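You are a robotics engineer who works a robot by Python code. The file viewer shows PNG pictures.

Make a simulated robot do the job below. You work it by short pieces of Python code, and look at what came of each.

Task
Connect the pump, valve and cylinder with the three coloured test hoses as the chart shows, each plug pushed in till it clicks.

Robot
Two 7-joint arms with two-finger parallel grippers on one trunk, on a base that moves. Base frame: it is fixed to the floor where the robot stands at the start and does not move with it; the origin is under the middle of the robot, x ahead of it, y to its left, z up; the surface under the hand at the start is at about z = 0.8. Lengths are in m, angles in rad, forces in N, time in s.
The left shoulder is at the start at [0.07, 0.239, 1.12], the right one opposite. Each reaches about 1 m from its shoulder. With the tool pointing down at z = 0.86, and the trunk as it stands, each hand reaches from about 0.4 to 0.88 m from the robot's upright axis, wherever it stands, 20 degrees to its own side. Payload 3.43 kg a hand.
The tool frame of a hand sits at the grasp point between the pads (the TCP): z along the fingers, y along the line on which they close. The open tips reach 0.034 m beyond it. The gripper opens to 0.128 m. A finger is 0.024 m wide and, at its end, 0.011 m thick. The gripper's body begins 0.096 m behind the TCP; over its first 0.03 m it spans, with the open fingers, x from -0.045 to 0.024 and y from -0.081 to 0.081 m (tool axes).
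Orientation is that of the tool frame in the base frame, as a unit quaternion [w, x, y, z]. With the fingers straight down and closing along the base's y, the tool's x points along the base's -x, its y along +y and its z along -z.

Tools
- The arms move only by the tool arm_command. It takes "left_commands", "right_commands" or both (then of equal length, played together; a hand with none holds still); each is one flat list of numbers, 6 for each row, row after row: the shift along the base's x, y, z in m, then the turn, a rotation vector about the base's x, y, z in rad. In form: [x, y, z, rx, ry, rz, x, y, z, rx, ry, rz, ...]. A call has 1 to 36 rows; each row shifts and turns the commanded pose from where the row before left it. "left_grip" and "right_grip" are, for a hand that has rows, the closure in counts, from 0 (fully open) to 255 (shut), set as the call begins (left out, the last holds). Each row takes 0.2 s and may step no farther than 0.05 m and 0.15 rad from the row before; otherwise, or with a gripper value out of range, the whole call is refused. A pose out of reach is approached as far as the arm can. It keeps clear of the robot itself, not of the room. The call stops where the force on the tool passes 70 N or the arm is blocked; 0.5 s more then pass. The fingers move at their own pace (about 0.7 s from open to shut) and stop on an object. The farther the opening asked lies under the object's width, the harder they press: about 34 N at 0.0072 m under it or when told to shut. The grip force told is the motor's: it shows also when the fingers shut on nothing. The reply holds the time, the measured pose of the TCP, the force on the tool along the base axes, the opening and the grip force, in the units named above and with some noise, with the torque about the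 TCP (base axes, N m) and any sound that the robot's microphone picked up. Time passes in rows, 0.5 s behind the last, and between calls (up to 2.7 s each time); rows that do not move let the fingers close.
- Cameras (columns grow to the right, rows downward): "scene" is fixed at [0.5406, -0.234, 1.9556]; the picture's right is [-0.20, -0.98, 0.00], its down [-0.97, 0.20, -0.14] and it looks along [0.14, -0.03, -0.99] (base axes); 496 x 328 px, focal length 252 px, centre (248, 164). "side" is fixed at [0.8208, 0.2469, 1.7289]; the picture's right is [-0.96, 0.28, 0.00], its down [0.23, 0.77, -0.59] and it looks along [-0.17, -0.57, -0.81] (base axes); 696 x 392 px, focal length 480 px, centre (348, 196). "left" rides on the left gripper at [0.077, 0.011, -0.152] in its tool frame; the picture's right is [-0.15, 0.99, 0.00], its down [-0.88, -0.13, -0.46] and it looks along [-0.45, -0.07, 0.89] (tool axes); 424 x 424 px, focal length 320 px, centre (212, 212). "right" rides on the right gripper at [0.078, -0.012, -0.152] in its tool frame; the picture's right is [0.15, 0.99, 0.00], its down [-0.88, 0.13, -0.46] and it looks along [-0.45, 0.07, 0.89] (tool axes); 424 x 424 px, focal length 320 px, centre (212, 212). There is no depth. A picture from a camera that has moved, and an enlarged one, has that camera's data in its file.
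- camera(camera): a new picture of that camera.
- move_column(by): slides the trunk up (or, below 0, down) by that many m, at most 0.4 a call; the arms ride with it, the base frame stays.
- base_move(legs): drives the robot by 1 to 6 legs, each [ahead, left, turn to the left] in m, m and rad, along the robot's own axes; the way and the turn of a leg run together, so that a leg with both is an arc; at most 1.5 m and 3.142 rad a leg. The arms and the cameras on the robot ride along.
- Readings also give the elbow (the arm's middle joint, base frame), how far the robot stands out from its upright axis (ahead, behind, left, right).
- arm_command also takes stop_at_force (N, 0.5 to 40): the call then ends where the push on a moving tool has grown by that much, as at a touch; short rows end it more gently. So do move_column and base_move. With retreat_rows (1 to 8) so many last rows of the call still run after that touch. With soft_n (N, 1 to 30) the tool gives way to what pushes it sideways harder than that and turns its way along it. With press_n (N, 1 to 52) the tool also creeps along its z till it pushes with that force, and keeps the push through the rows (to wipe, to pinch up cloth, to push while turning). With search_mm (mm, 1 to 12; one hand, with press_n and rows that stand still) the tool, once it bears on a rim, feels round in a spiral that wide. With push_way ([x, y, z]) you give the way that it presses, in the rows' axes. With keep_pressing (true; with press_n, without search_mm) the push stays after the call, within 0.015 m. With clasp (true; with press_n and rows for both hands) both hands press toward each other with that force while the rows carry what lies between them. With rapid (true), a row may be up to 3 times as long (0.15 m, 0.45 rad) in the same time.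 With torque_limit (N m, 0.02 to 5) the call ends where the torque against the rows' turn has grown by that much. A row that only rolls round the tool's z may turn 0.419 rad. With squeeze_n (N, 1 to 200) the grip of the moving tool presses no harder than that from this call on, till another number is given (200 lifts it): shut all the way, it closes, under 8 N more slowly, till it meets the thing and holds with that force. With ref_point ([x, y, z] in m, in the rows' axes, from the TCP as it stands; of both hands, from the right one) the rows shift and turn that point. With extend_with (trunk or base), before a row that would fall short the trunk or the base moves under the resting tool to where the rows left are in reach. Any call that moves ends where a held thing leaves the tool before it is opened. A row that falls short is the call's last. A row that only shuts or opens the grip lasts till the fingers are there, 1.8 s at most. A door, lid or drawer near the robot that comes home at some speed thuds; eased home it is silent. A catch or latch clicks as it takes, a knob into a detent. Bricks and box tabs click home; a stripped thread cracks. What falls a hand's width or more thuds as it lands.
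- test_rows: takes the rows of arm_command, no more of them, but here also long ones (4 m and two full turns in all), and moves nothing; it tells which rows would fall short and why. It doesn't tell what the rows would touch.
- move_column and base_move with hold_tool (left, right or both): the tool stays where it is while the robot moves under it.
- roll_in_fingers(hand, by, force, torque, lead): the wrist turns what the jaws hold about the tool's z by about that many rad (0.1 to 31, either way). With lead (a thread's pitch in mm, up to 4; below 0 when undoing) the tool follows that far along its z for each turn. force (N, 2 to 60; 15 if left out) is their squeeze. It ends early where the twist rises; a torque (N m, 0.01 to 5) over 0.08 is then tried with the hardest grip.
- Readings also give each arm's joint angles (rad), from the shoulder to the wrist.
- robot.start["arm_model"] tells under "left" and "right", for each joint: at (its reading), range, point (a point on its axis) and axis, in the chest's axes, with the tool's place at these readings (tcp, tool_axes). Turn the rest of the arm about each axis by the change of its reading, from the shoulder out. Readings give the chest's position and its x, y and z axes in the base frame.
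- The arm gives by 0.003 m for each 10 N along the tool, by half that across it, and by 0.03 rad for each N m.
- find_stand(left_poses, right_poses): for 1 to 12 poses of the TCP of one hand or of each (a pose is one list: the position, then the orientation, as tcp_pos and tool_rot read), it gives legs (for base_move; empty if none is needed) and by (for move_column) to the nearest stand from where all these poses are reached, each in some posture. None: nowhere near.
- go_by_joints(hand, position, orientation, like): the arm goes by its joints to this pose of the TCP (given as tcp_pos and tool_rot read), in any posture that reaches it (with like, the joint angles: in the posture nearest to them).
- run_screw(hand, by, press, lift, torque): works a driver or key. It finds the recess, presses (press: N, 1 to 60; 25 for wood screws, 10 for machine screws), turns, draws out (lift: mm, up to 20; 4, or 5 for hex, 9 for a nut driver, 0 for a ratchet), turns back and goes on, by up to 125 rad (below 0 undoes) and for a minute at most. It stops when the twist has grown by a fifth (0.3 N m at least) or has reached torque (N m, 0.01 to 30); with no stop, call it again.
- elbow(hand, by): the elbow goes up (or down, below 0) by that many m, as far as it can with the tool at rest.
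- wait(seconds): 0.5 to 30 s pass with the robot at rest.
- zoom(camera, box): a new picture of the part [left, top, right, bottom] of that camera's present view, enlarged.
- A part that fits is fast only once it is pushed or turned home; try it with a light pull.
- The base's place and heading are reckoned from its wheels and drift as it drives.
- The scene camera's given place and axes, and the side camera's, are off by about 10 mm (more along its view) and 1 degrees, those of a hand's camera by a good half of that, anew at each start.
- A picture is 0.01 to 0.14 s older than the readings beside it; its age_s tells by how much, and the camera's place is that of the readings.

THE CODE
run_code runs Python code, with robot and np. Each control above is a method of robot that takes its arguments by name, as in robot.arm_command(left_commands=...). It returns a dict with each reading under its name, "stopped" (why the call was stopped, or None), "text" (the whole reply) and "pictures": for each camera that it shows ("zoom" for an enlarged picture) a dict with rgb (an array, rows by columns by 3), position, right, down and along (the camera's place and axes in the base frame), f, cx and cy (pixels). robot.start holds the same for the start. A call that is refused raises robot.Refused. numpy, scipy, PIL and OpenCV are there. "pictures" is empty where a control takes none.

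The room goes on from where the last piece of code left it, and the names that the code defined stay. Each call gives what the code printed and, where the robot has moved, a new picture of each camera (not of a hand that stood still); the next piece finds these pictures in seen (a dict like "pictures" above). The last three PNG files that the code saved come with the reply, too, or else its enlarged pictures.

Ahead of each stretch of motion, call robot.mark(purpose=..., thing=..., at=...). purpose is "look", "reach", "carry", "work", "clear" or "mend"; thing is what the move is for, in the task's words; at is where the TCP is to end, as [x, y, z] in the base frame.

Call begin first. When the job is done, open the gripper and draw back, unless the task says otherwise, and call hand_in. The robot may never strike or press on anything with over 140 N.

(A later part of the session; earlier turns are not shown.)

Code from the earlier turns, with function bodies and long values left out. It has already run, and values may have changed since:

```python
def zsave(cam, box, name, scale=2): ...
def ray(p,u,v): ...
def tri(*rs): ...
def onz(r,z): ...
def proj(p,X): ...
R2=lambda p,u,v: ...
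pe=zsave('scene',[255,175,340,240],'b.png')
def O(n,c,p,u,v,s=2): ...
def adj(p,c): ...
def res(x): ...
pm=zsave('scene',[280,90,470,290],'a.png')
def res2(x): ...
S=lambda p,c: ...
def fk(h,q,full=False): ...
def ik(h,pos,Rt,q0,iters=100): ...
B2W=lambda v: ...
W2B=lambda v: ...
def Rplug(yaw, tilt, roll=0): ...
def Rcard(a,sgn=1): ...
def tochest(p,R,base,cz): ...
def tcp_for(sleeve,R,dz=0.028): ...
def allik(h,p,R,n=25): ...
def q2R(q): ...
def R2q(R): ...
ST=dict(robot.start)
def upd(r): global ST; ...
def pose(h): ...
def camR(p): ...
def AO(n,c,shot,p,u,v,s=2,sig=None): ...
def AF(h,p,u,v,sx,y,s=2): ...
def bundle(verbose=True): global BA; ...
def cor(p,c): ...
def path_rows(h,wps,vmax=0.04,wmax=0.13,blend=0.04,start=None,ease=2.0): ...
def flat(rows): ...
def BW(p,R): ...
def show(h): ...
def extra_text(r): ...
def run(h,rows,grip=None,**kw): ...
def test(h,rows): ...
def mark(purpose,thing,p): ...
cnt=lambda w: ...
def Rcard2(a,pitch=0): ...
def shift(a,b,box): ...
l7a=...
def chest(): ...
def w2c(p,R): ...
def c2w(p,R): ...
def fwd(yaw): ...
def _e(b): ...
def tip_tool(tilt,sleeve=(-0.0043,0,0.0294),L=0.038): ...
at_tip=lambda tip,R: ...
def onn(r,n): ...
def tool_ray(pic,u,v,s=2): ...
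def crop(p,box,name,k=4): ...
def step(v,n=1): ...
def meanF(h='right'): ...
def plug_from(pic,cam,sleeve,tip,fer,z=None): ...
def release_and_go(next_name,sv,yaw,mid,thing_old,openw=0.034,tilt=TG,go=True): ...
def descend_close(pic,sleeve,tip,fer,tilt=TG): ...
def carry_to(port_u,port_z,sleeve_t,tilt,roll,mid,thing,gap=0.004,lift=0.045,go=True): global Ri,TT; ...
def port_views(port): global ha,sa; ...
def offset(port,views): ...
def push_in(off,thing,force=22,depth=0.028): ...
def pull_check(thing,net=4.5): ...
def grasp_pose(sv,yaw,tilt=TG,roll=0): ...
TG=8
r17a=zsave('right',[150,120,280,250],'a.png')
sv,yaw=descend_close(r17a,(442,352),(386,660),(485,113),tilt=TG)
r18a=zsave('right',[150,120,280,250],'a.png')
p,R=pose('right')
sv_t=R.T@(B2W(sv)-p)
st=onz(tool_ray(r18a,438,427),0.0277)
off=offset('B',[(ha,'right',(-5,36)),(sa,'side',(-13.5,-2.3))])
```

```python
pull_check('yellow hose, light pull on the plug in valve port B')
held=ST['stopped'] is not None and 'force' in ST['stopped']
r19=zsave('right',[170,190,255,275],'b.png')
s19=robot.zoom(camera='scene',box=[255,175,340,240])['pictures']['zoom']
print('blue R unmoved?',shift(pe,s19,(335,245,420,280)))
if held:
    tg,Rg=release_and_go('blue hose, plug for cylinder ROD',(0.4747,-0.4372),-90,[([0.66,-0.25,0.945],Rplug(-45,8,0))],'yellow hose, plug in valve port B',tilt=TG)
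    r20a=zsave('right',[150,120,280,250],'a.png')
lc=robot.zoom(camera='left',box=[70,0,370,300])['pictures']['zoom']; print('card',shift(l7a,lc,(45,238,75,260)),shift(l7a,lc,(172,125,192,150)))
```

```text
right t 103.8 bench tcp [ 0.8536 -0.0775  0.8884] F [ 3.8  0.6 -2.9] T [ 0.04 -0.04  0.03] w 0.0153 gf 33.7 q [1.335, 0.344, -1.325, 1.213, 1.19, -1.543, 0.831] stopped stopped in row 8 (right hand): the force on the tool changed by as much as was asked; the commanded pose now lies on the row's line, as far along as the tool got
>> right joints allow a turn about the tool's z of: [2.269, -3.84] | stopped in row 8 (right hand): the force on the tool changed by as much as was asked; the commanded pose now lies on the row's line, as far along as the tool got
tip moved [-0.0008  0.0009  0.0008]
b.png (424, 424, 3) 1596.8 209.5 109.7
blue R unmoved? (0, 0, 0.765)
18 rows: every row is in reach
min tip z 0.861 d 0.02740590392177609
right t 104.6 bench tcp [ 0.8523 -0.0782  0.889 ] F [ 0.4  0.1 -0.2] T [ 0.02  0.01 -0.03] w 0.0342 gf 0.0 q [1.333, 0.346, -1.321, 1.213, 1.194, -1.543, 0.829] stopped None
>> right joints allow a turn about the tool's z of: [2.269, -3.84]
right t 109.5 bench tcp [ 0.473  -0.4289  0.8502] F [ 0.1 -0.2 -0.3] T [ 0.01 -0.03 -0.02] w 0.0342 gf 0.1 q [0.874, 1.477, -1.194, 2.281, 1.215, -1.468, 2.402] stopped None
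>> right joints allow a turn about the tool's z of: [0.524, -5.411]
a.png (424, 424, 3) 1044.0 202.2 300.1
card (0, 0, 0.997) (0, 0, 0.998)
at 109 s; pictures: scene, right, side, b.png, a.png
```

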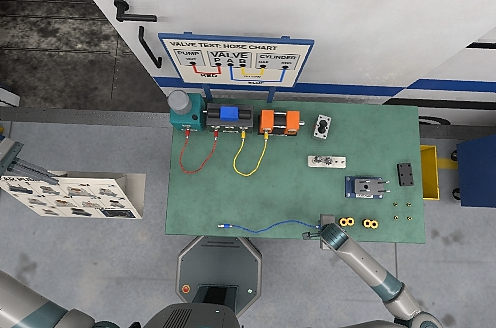

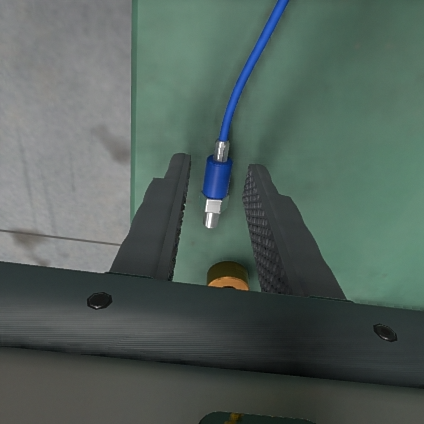

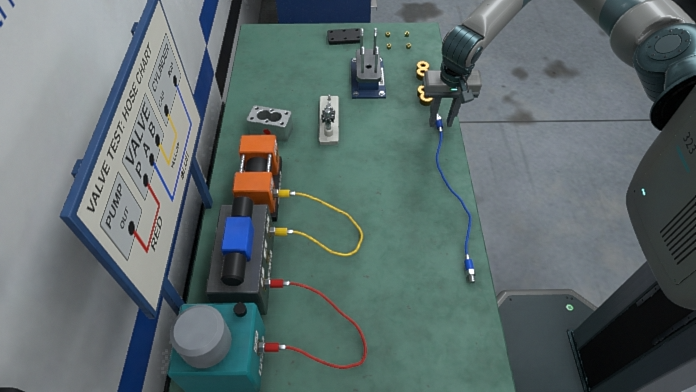

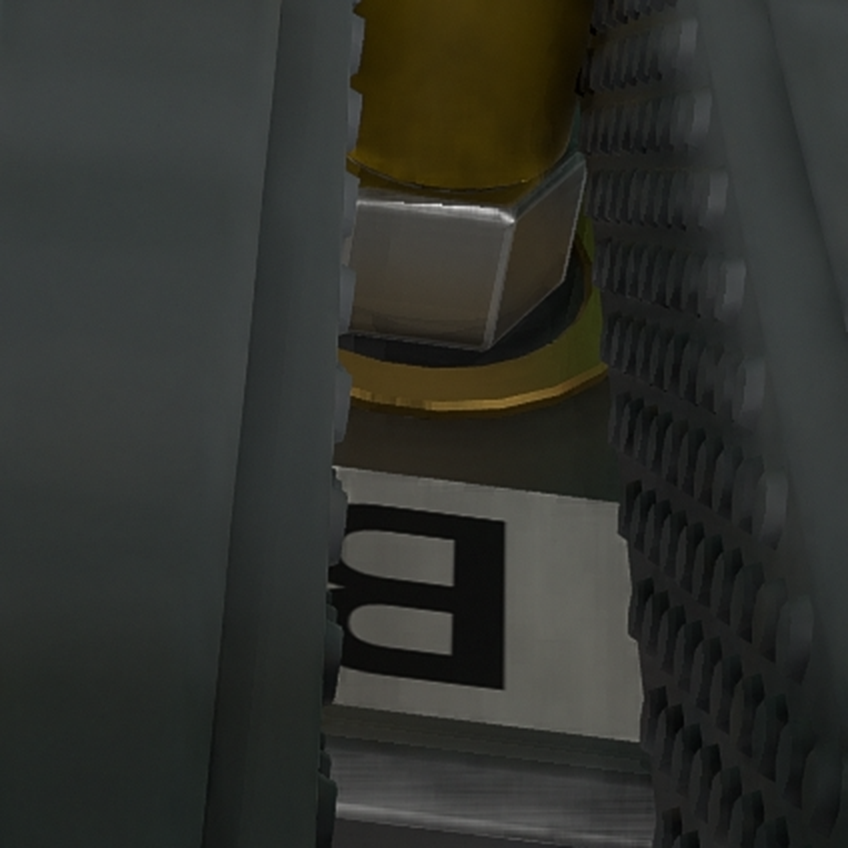

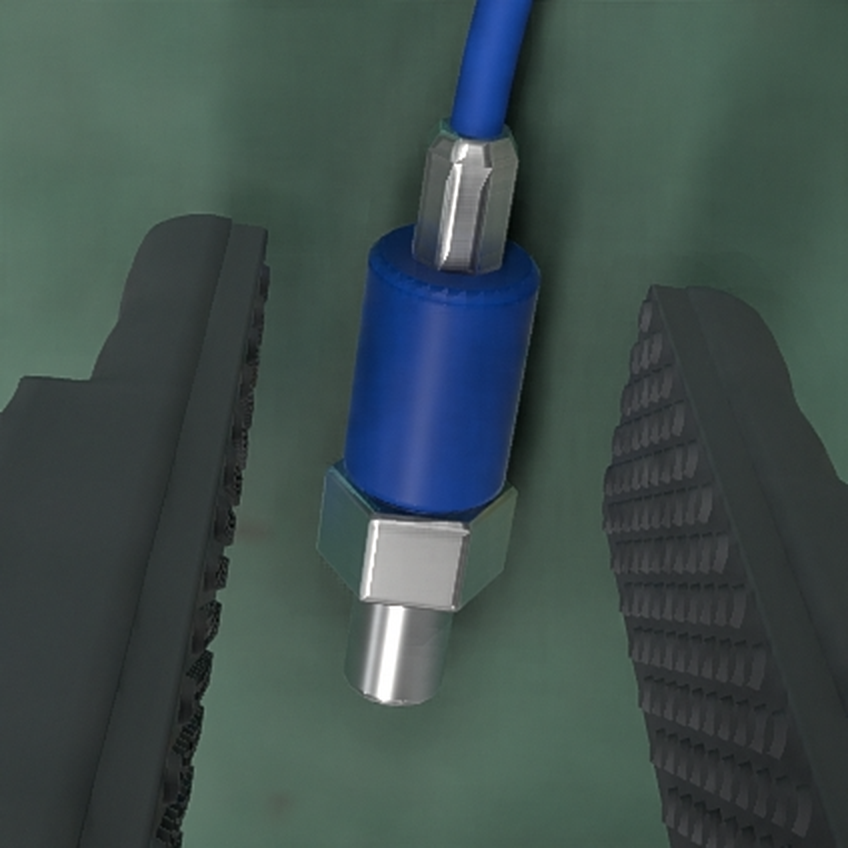

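```python
sv,yaw=descend_close(r20a,(440,368),(394,677),(479,128),tilt=TG)
r21a=zsave('right',[150,120,280,250],'a.png')
p,R=pose('right'); sv_t=R.T@(B2W(sv)-p); print('sleeve in tool',sv_t.round(4))
```

```text
[ 0.4743 -0.4367  0.8089] -88.3 0.0384 0.0252
move [ 0.001  -0.0005 -0.0142] turn [0.1 0.4 1.5]
right t 110.6 bench tcp [ 0.4752 -0.428   0.8374] F [ 0.7 -0.1  0. ] T [-0.02  0.01  0.  ] w 0.0342 gf 0.0 q [0.855, 1.457, -1.206, 2.26, 1.19, -1.454, 2.377] stopped None
>> right joints allow a turn about the tool's z of: [0.524, -5.411]
right t 111.2 bench tcp [ 0.475  -0.4278  0.8375] F [-0.1 -0.  -0.3] T [0. 0. 0.] w 0.0153 gf 34.1 q [0.855, 1.457, -1.206, 2.26, 1.192, -1.456, 2.377] stopped None
>> right joints allow a turn about the tool's z of: [0.524, -5.411]
a.png (424, 424, 3) 1044.0 202.2 300.1
sleeve in tool [-0.0049 -0.0008  0.0296]
at 111 s; pictures: scene, right, side, a.png
```

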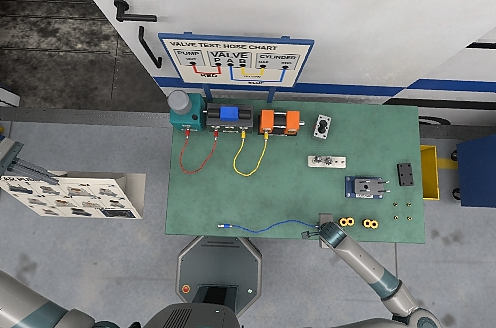

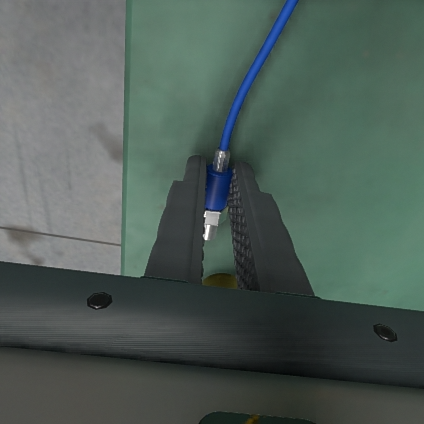

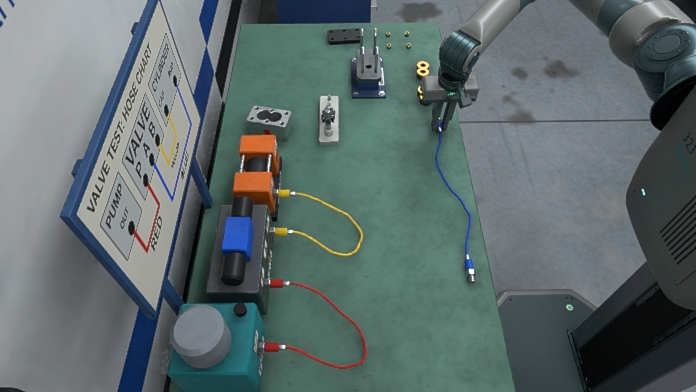

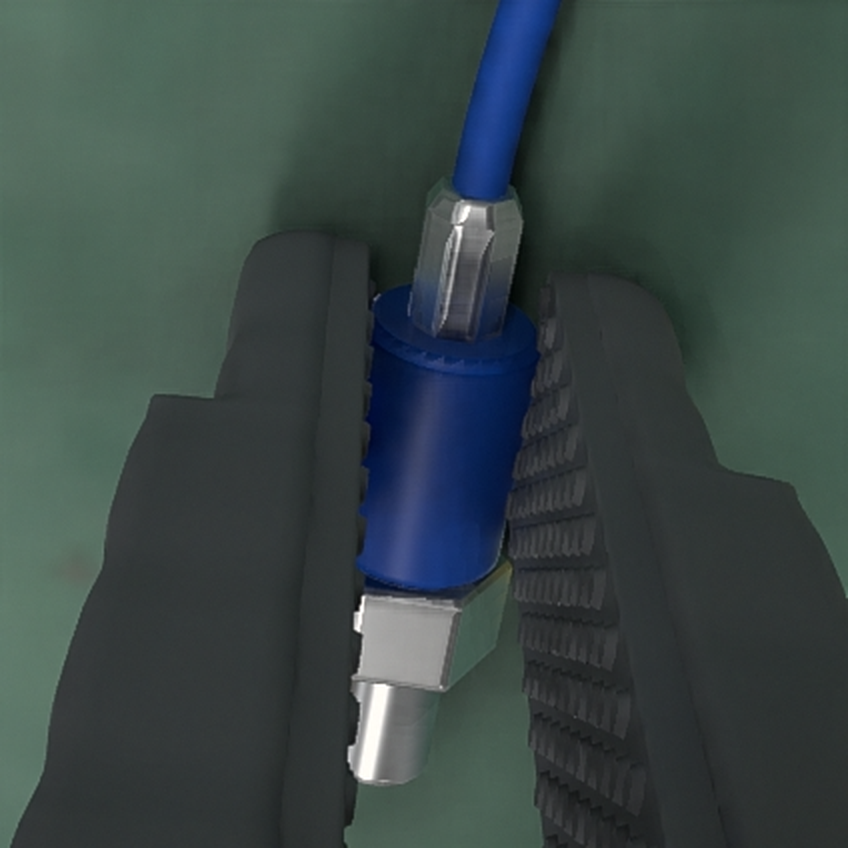

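```python
st=onz(tool_ray(r21a,436,437),0.0292); print(st)
cs=cor(pm,'scene'); print('holder',[W2B(onz(R2(cs,*uv),0.815)).round(3) for uv in[(377,217),(377,253)]],'gear',W2B(onz(R2(cs,390,230),0.87)).round(3))
ps=carry_to(-0.2886,0.8618,st,8,0,[([0.63,-0.34,0.915],Rplug(-48,8,0))],'blue hose, plug to cylinder ROD',gap=0.005,lift=0.05)
port_views('ROD')
```

```text
[-0.0044  0.0003  0.0292]
holder [array([ 0.788, -0.378,  0.815]), array([ 0.737, -0.378,  0.815])] gear [ 0.761 -0.381  0.87 ]
18 rows: every row is in reach
19 rows: every row is in reach
right t 115.3 bench tcp [ 0.8333 -0.2894  0.8886] F [-0.3 -0.2 -0.4] T [0.   0.06 0.  ] w 0.0153 gf 34.1 q [1.271, 0.7, -1.225, 1.314, 1.239, -1.531, 0.565] stopped None
>> right joints allow a turn about the tool's z of: [2.793, -3.491]
tip [ 0.8807 -0.2892  0.8603] rot err [-0.29  0.03  0.36]
a.png (424, 424, 3) 1596.8 209.5 109.7
crop origin 510 270
at 115 s; pictures: scene, right, side, a.png, c.png
```

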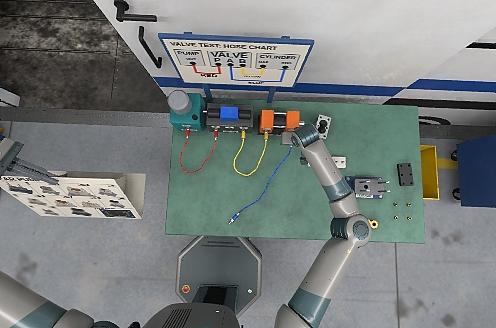

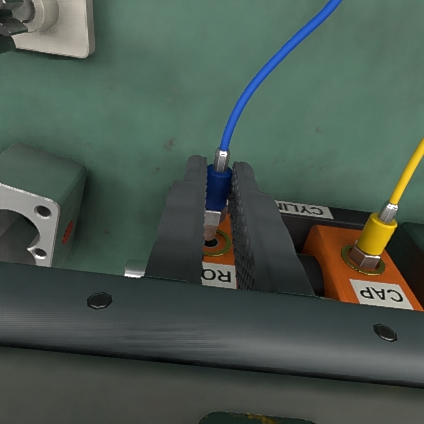

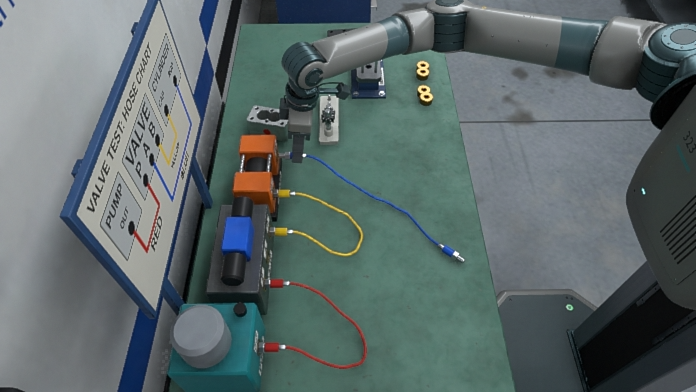

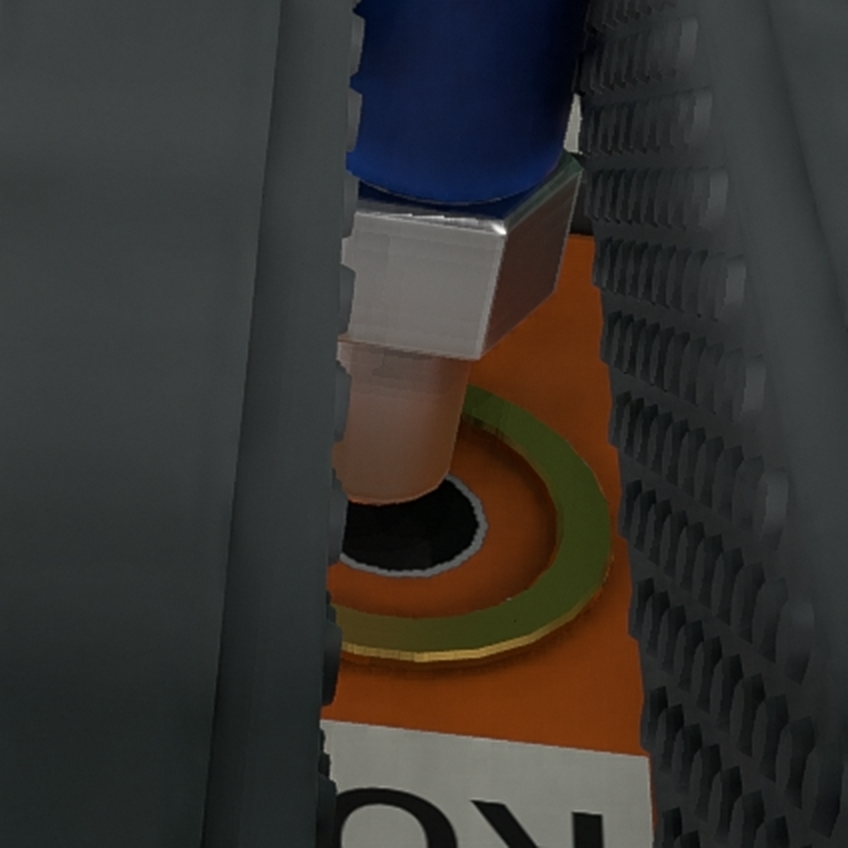

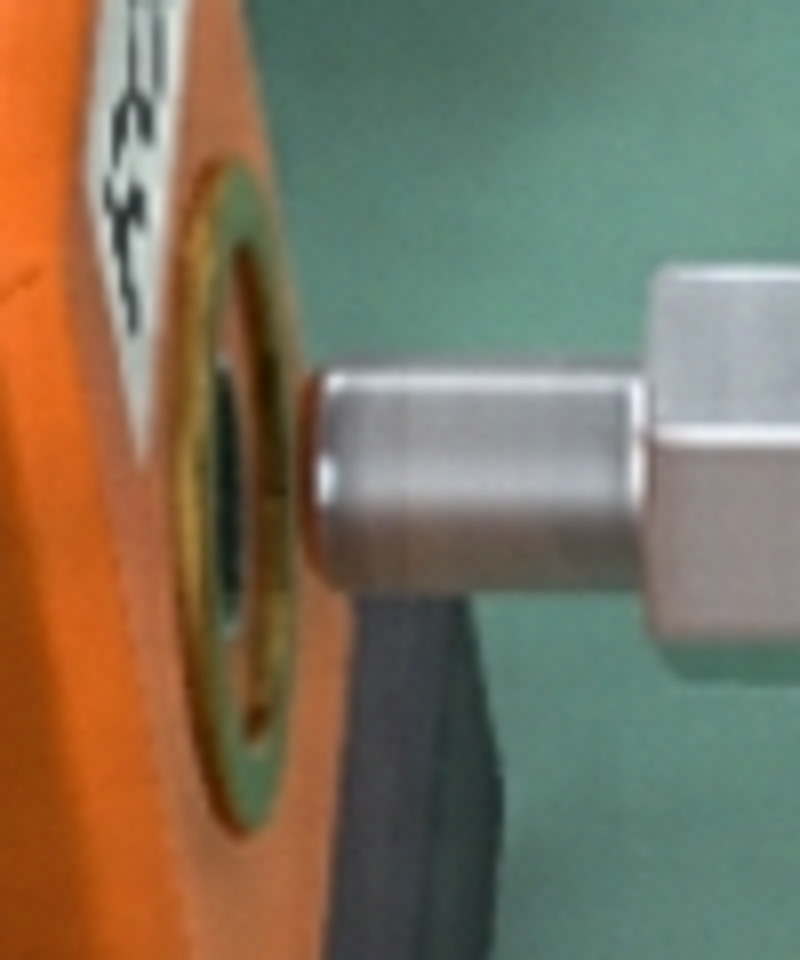

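```python
off=offset('ROD',[(ha,'right',(21,54)),(sa,'side',(-21.5,6))])
if np.abs(off[1:]).max()<0.004:
    r=push_in(off,'blue hose, plug pushed into cylinder ROD till it clicks')
    port_views('ROD')
```

```text
hole - tip (mm, bench) [3.71 2.06 0.9 ] res [ 0.06 -0.08 -0.07 -0.07] sens [1.  0.9 1.4]
right t 119.7 bench tcp [ 0.8534 -0.2883  0.8903] F [-6.6 -0.1  0.4] T [-0.02  0.24  0.  ] w 0.0153 gf 34.1 q [1.292, 0.639, -1.22, 1.185, 1.241, -1.541, 0.497] stopped stopped in row 20 (right hand): the force on the tool changed by as much as was asked; the commanded pose now lies on the row's line, as far along as the tool got
>> right joints allow a turn about the tool's z of: [2.618, -3.491] | heard: snap | stopped in row 20 (right hand): the force on the tool changed by as much as was asked; the commanded pose now lies on the row's line, as far along as the tool got
went [0.0196 0.0012 0.0008] tip [ 0.9002 -0.288   0.861 ] turned [0.3 1.1 0.2]
a.png (424, 424, 3) 1596.8 209.5 109.7
crop origin 510 270
at 120 s; pictures: scene, right, side, a.png, c.png
```

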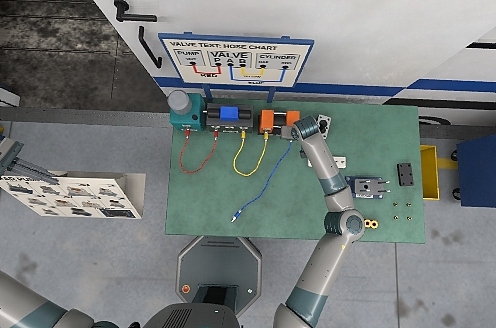

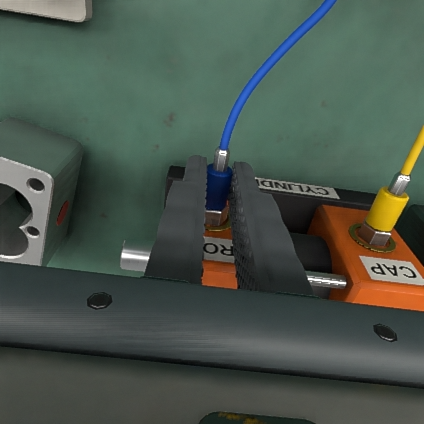

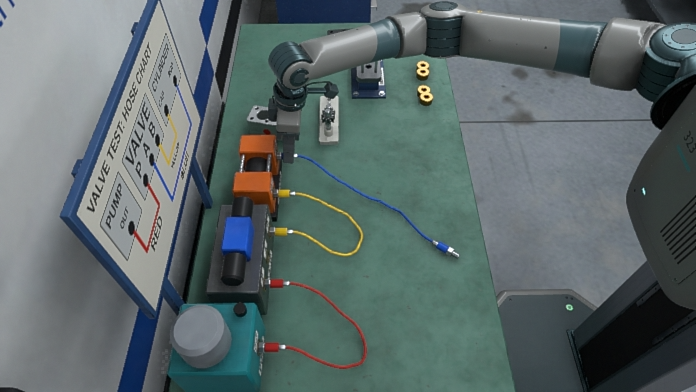

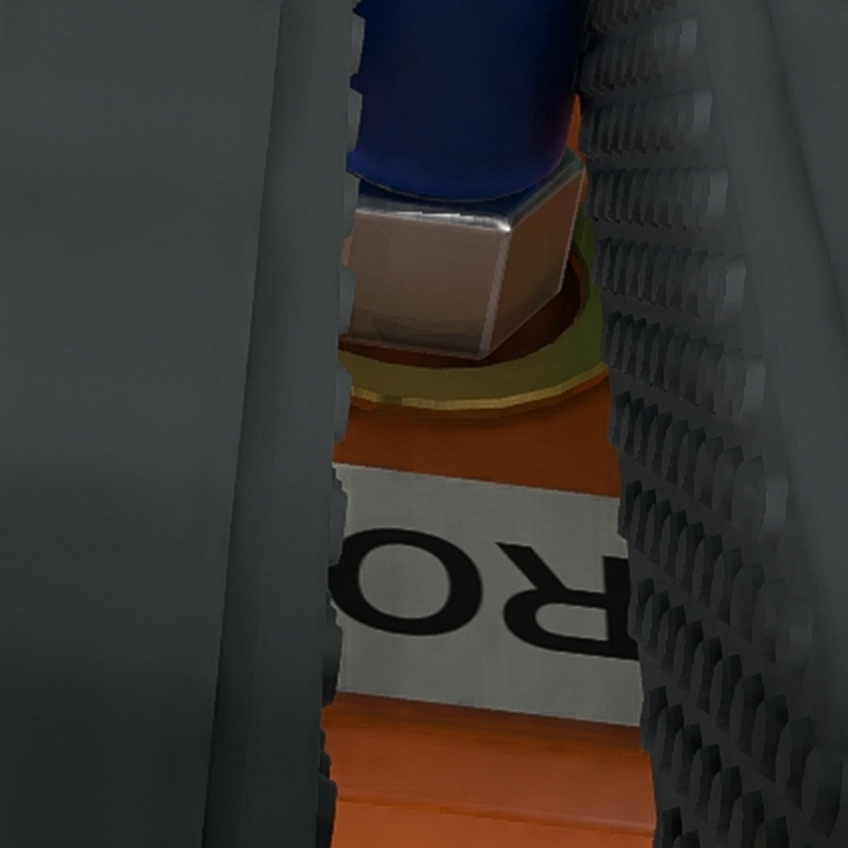

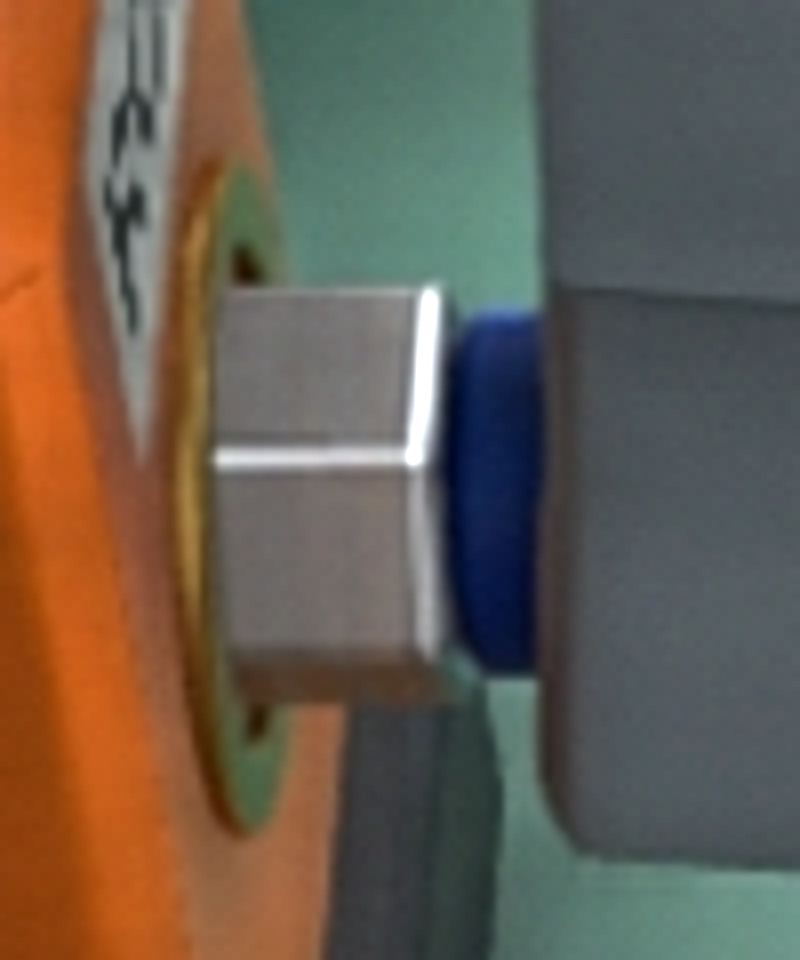

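```python
pull_check('blue hose, light pull on the plug in cylinder ROD')
r22=zsave('right',[170,190,255,275],'a.png')
s22=zsave('scene',[200,180,283,235],'b.png')
s22b=zsave('side',[385,215,501,280],'c.png')
```

```text
right t 122.0 bench tcp [ 0.8519 -0.2879  0.8888] F [ 2.6  1.2 -2.1] T [0.03 0.02 0.05] w 0.0153 gf 34.0 q [1.281, 0.656, -1.216, 1.227, 1.225, -1.524, 0.52] stopped stopped in row 9 (right hand): the force on the tool changed by as much as was asked; the commanded pose now lies on the row's line, as far along as the tool got
>> right joints allow a turn about the tool's z of: [2.618, -3.491] | stopped in row 9 (right hand): the force on the tool changed by as much as was asked; the commanded pose now lies on the row's line, as far along as the tool got
tip moved [-0.0008  0.0002 -0.0002]
a.png (424, 424, 3) 1596.8 209.5 109.7
b.png (328, 496, 3) 1500.1 286.8 -95.4
c.png (392, 696, 3) 2881.7 -222.0 -113.0
at 122 s; pictures: scene, side, a.png, b.png, c.png
```

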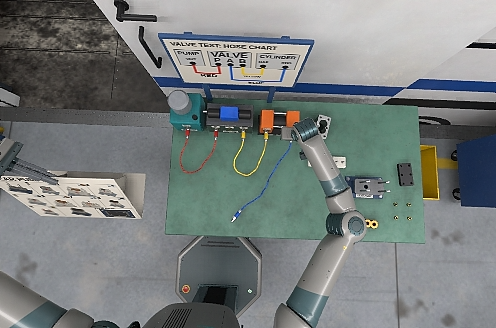

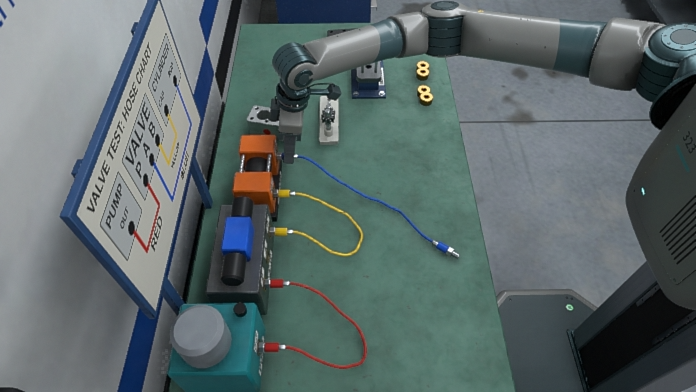

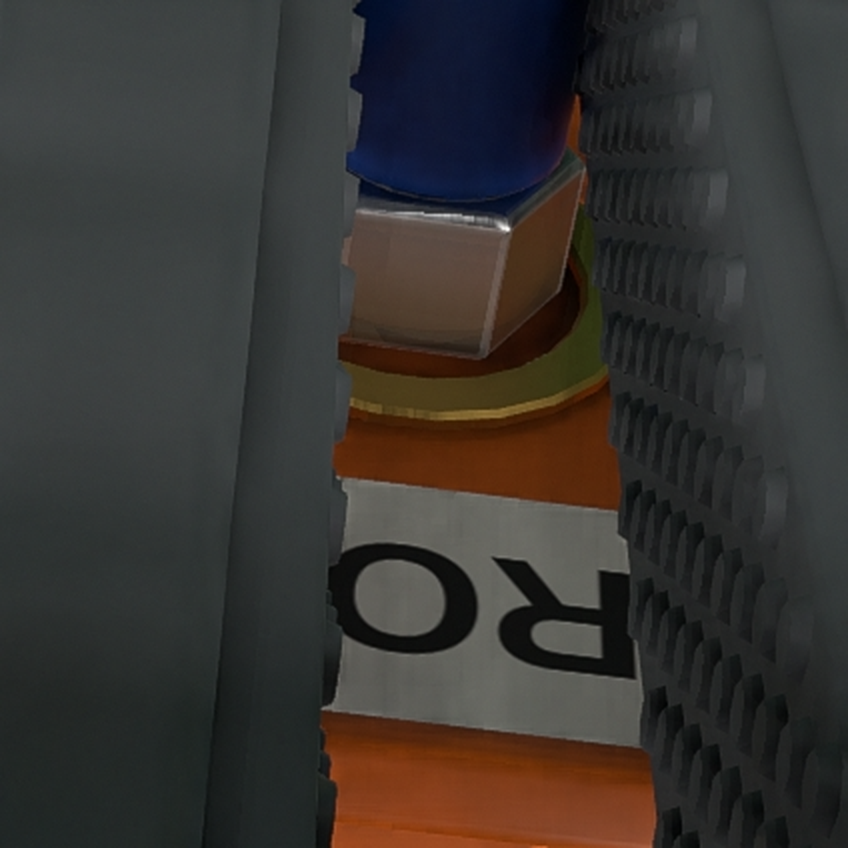

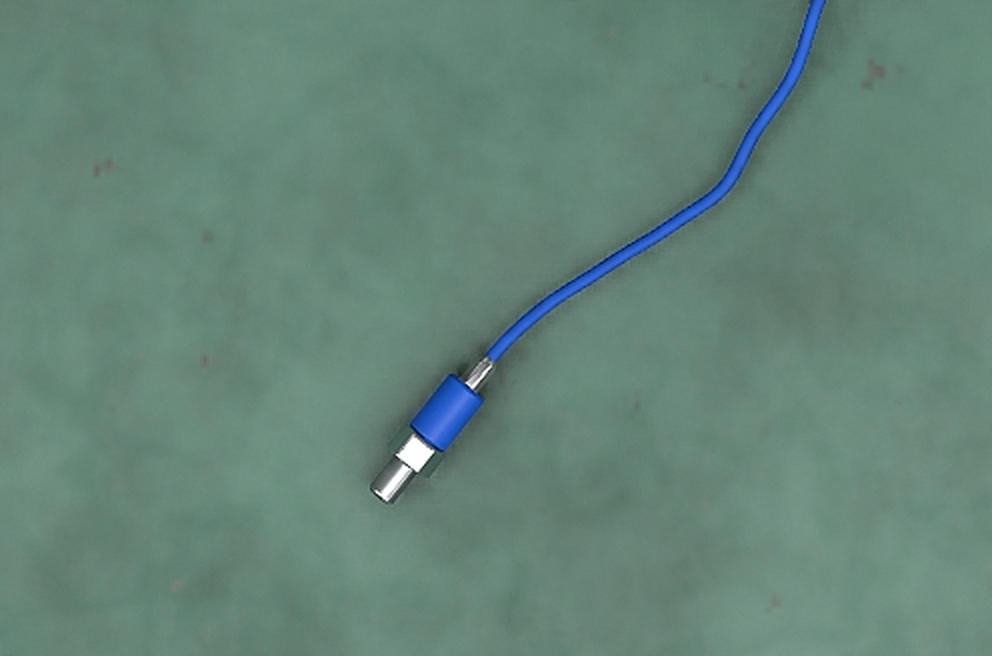

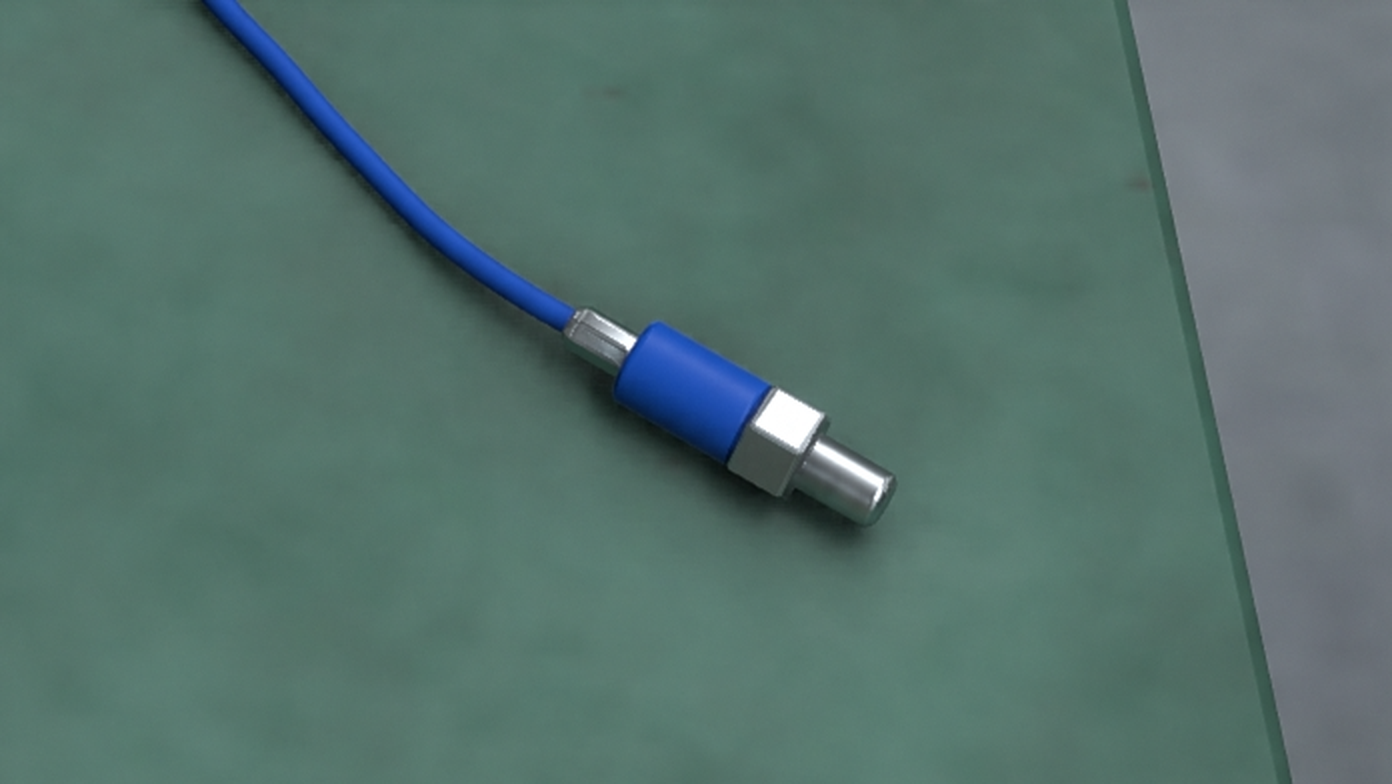

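```python
a1=plug_from(s22,'scene',(447,413),(380,497),(489,360)); a2=plug_from(s22b,'side',(695,394),(882,502),(572,322)); print(a1,a2)
sv=(a1[0]+a2[0])/2; yw=(a1[1]+a2[1])/2
tg,Rg=release_and_go('blue hose, plug for valve port A',sv,yw,[([0.67,-0.19,0.94],Rplug(75,8,0))],'blue hose, plug in cylinder ROD',tilt=TG)
r23a=zsave('right',[150,120,280,250],'a.png')
```

```text
(array([ 0.5136, -0.0652,  0.8089]), 143.4, 0.0391, 0.0247) (array([ 0.5137, -0.0621,  0.8089]), 143.3, 0.0383, 0.0257)
24 rows: every row is in reach
min tip z 0.858 d 0.02740590392177609
right t 124.1 bench tcp [ 0.8505 -0.2885  0.8893] F [ 1.2 -0.5  0.2] T [0. 0. 0.] w 0.0344 gf 0.0 q [1.281, 0.658, -1.216, 1.229, 1.223, -1.527, 0.52] stopped None
>> right joints allow a turn about the tool's z of: [2.618, -3.491]
right t 129.5 bench tcp [ 0.5194 -0.0695  0.8512] F [-1.  -0.1  0.6] T [ 0.01  0.01 -0.01] w 0.0344 gf 0.1 q [1.152, 0.641, -1.403, 2.208, 1.358, -1.623, -0.979] stopped None
>> right joints allow a turn about the tool's z of: [4.014, -1.92]
a.png (424, 424, 3) 1044.0 202.2 300.1
at 129 s; pictures: scene, right, side, a.png
```

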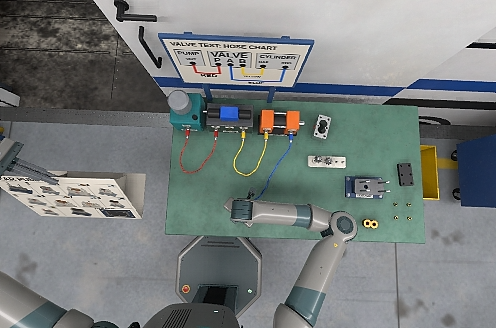

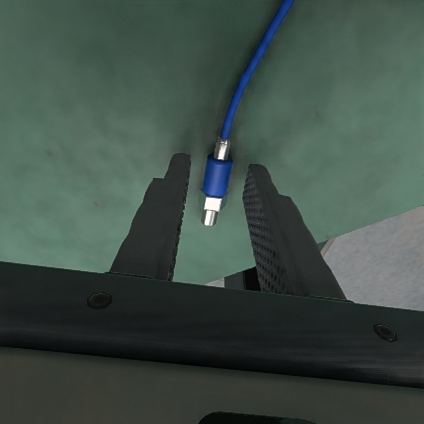

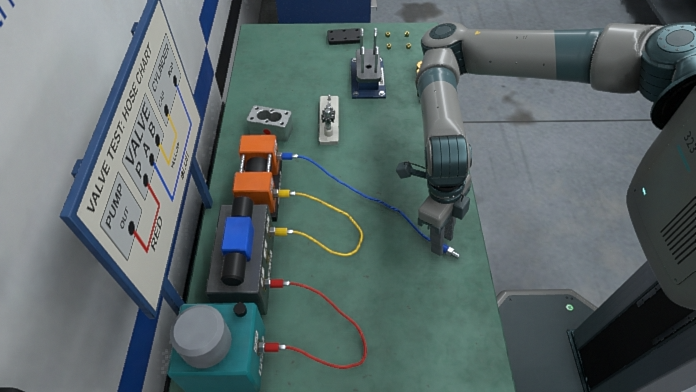

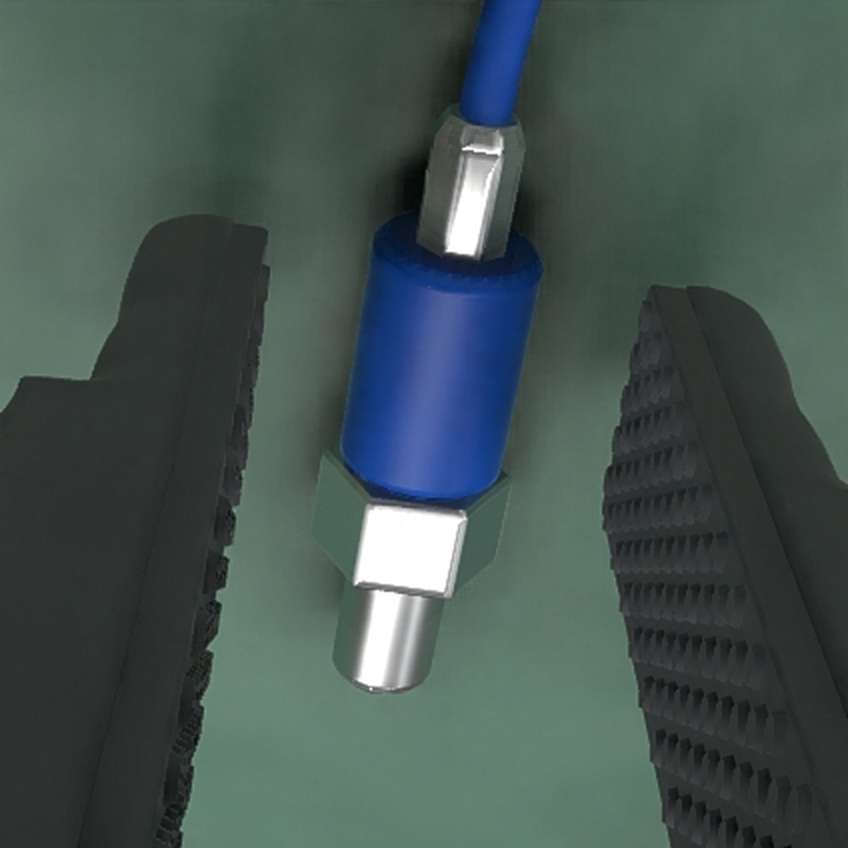

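```python
sv,yaw=descend_close(r23a,(440,354),(382,662),(486,114),tilt=TG)
r24a=zsave('right',[150,120,280,250],'a.png')
p,R=pose('right'); sv_t=R.T@(B2W(sv)-p); print('sleeve in tool',sv_t.round(4))
```

```text
[ 0.5126 -0.0643  0.8089] 143.2 0.0382 0.0252
move [-0.0009  0.0008 -0.0152] turn [ 0.5 -0.  -0.5]
right t 130.6 bench tcp [ 0.519  -0.0701  0.8361] F [ 0.4 -0.2  0. ] T [-0.04  0.01  0.02] w 0.0344 gf 0.0 q [1.126, 0.646, -1.414, 2.194, 1.326, -1.602, -0.988] stopped None
>> right joints allow a turn about the tool's z of: [4.014, -2.094]
right t 131.1 bench tcp [ 0.5191 -0.0703  0.8356] F [-0.1  0.4  0.7] T [-0.01 -0.02  0.01] w 0.0151 gf 34.3 q [1.124, 0.644, -1.415, 2.192, 1.326, -1.602, -0.99] stopped None
>> right joints allow a turn about the tool's z of: [4.014, -2.094]
a.png (424, 424, 3) 1044.0 202.2 300.1
sleeve in tool [-0.005  -0.001   0.0277]
at 131 s; pictures: scene, right, side, a.png
```

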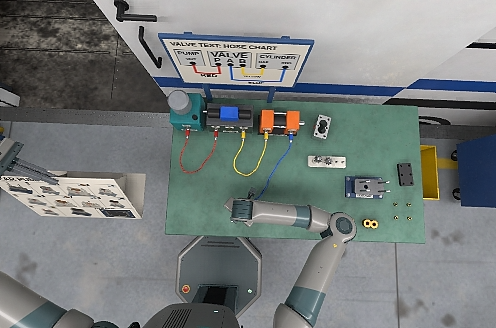

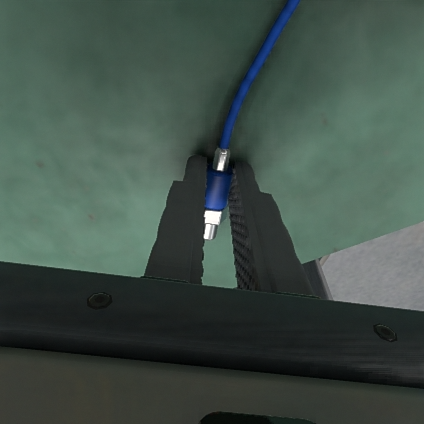

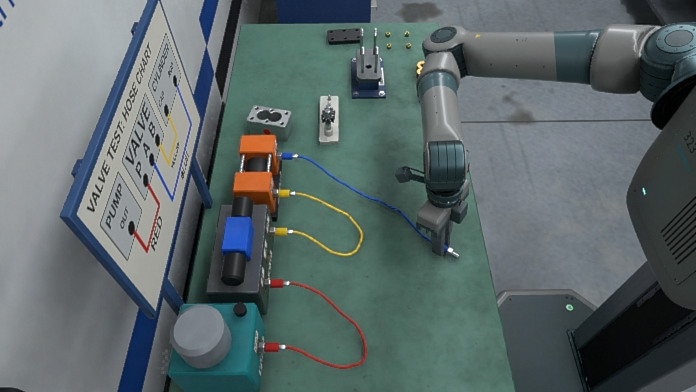

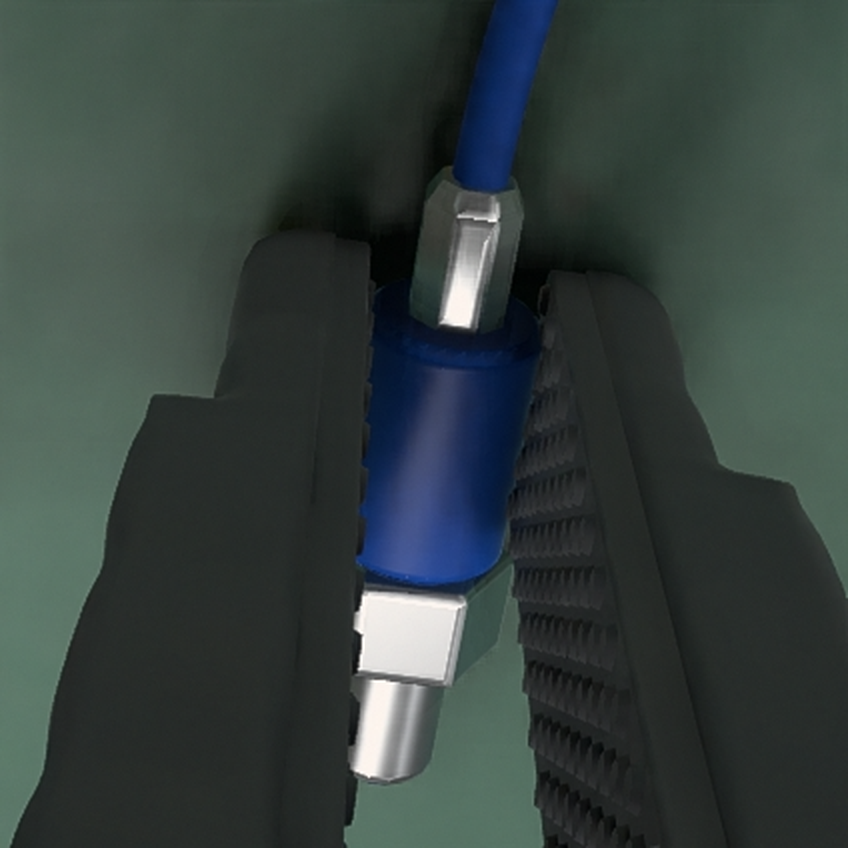

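```python
st=onz(tool_ray(r24a,438,430),0.0277); print(st)
ps=carry_to(-0.0179,0.8618,st,8,0,[([0.63,-0.06,0.96],Rplug(85,8,0)),([0.735,-0.025,0.94],Rplug(25,8,0))],'blue hose, plug to valve port A',gap=0.005,lift=0.04)
port_views('A')
```

```text
[-0.0031  0.0002  0.0277]
25 rows: every row is in reach
26 rows: every row is in reach
right t 136.6 bench tcp [ 0.834  -0.0188  0.8878] F [-0.  -0.6  0.4] T [0.   0.03 0.03] w 0.0151 gf 34.3 q [1.281, 0.25, -1.246, 1.243, 1.098, -1.618, 0.916] stopped None
>> right joints allow a turn about the tool's z of: [2.793, -3.84]
tip [ 0.8801 -0.0189  0.8611] rot err [0.46 0.27 0.17]
a.png (424, 424, 3) 1596.8 209.5 109.7
crop origin 504 276
at 137 s; pictures: scene, right, side, a.png, c.png
```

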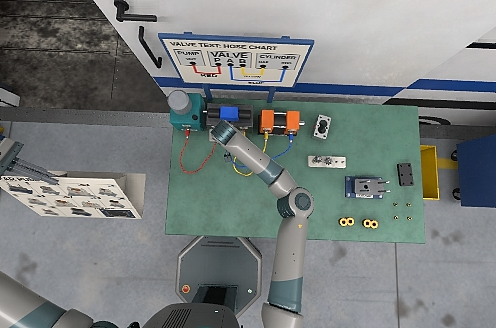

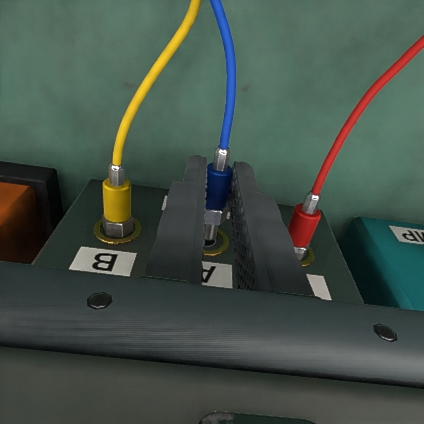

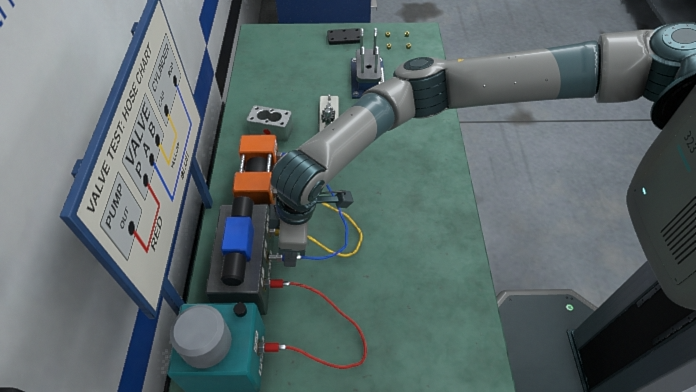

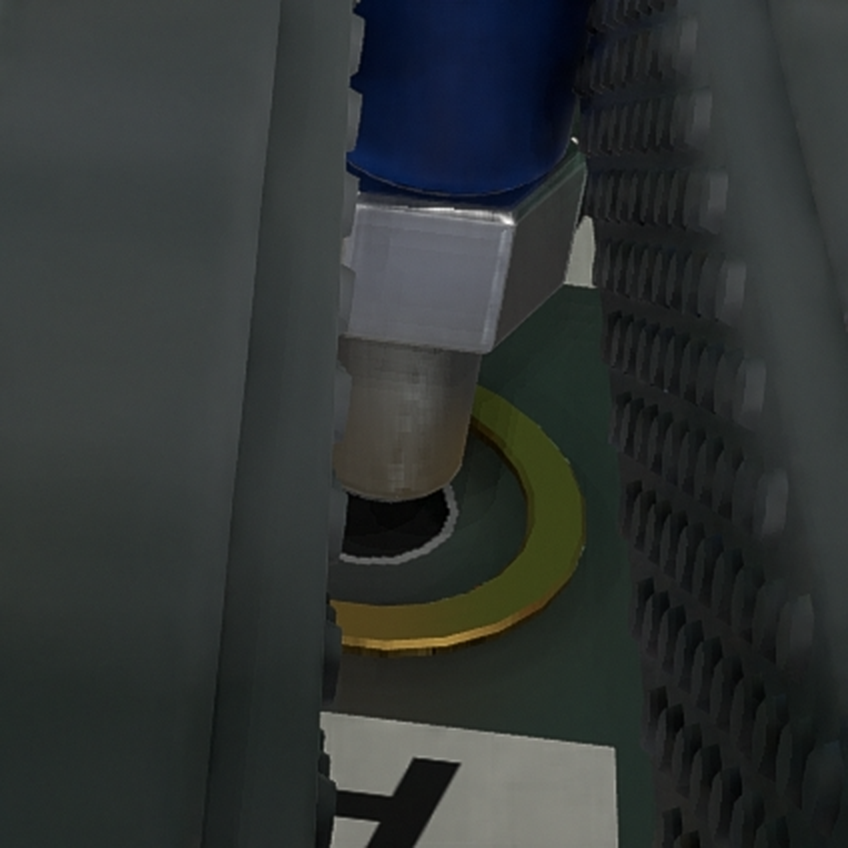

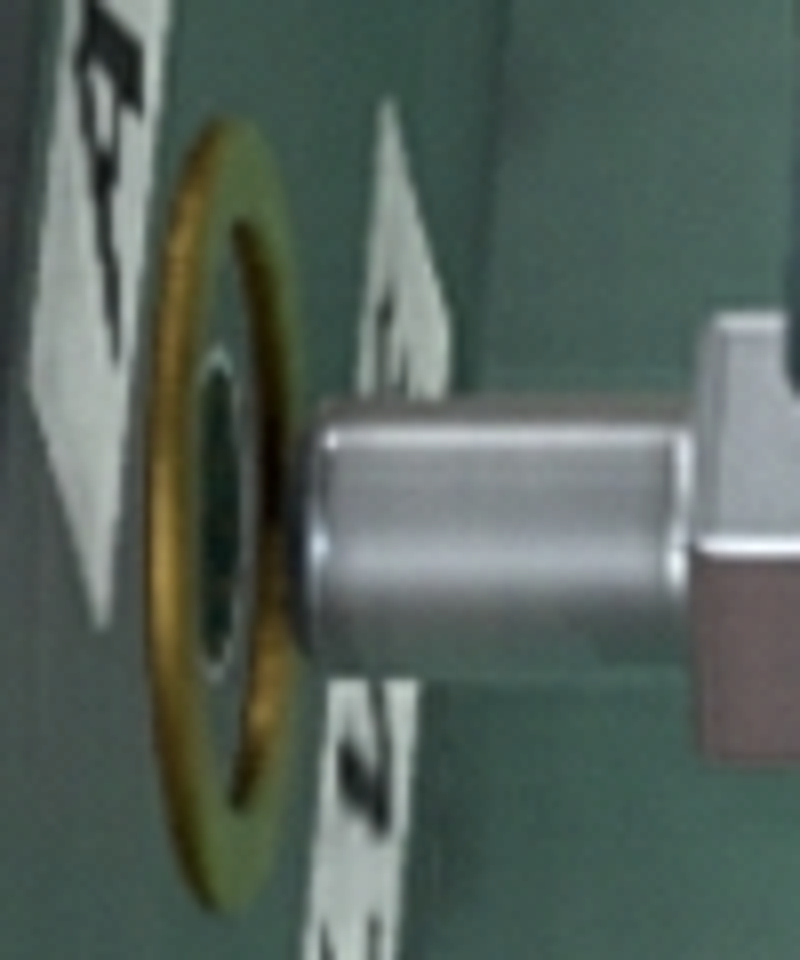

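```python
off=offset('A',[(ha,'right',(-20,45)),(sa,'side',(-21.8,-6))])
if np.abs(off[1:]).max()<0.004:
    r=push_in(off,'blue hose, plug pushed into valve port A till it clicks')
    port_views('A')
```

```text
hole - tip (mm, bench) [ 3.43 -0.79  0.78] res [ 0.09 -0.08 -0.07 -0.09] sens [1.1 0.8 1.7]
right t 141.0 bench tcp [ 0.8537 -0.0171  0.89  ] F [-5.7 -1.1  0.8] T [-0.04  0.26  0.01] w 0.0151 gf 34.2 q [1.302, 0.201, -1.237, 1.105, 1.108, -1.613, 0.831] stopped stopped in row 20 (right hand): the force on the tool changed by as much as was asked; the commanded pose now lies on the row's line, as far along as the tool got
>> right joints allow a turn about the tool's z of: [2.793, -3.84] | heard: snap | stopped in row 20 (right hand): the force on the tool changed by as much as was asked; the commanded pose now lies on the row's line, as far along as the tool got
went [0.019  0.0017 0.0011] tip [ 0.8991 -0.0172  0.8622] turned [0.1 1.4 0.2]
a.png (424, 424, 3) 1596.8 209.5 109.7
crop origin 504 276
at 141 s; pictures: scene, right, side, a.png, c.png
```

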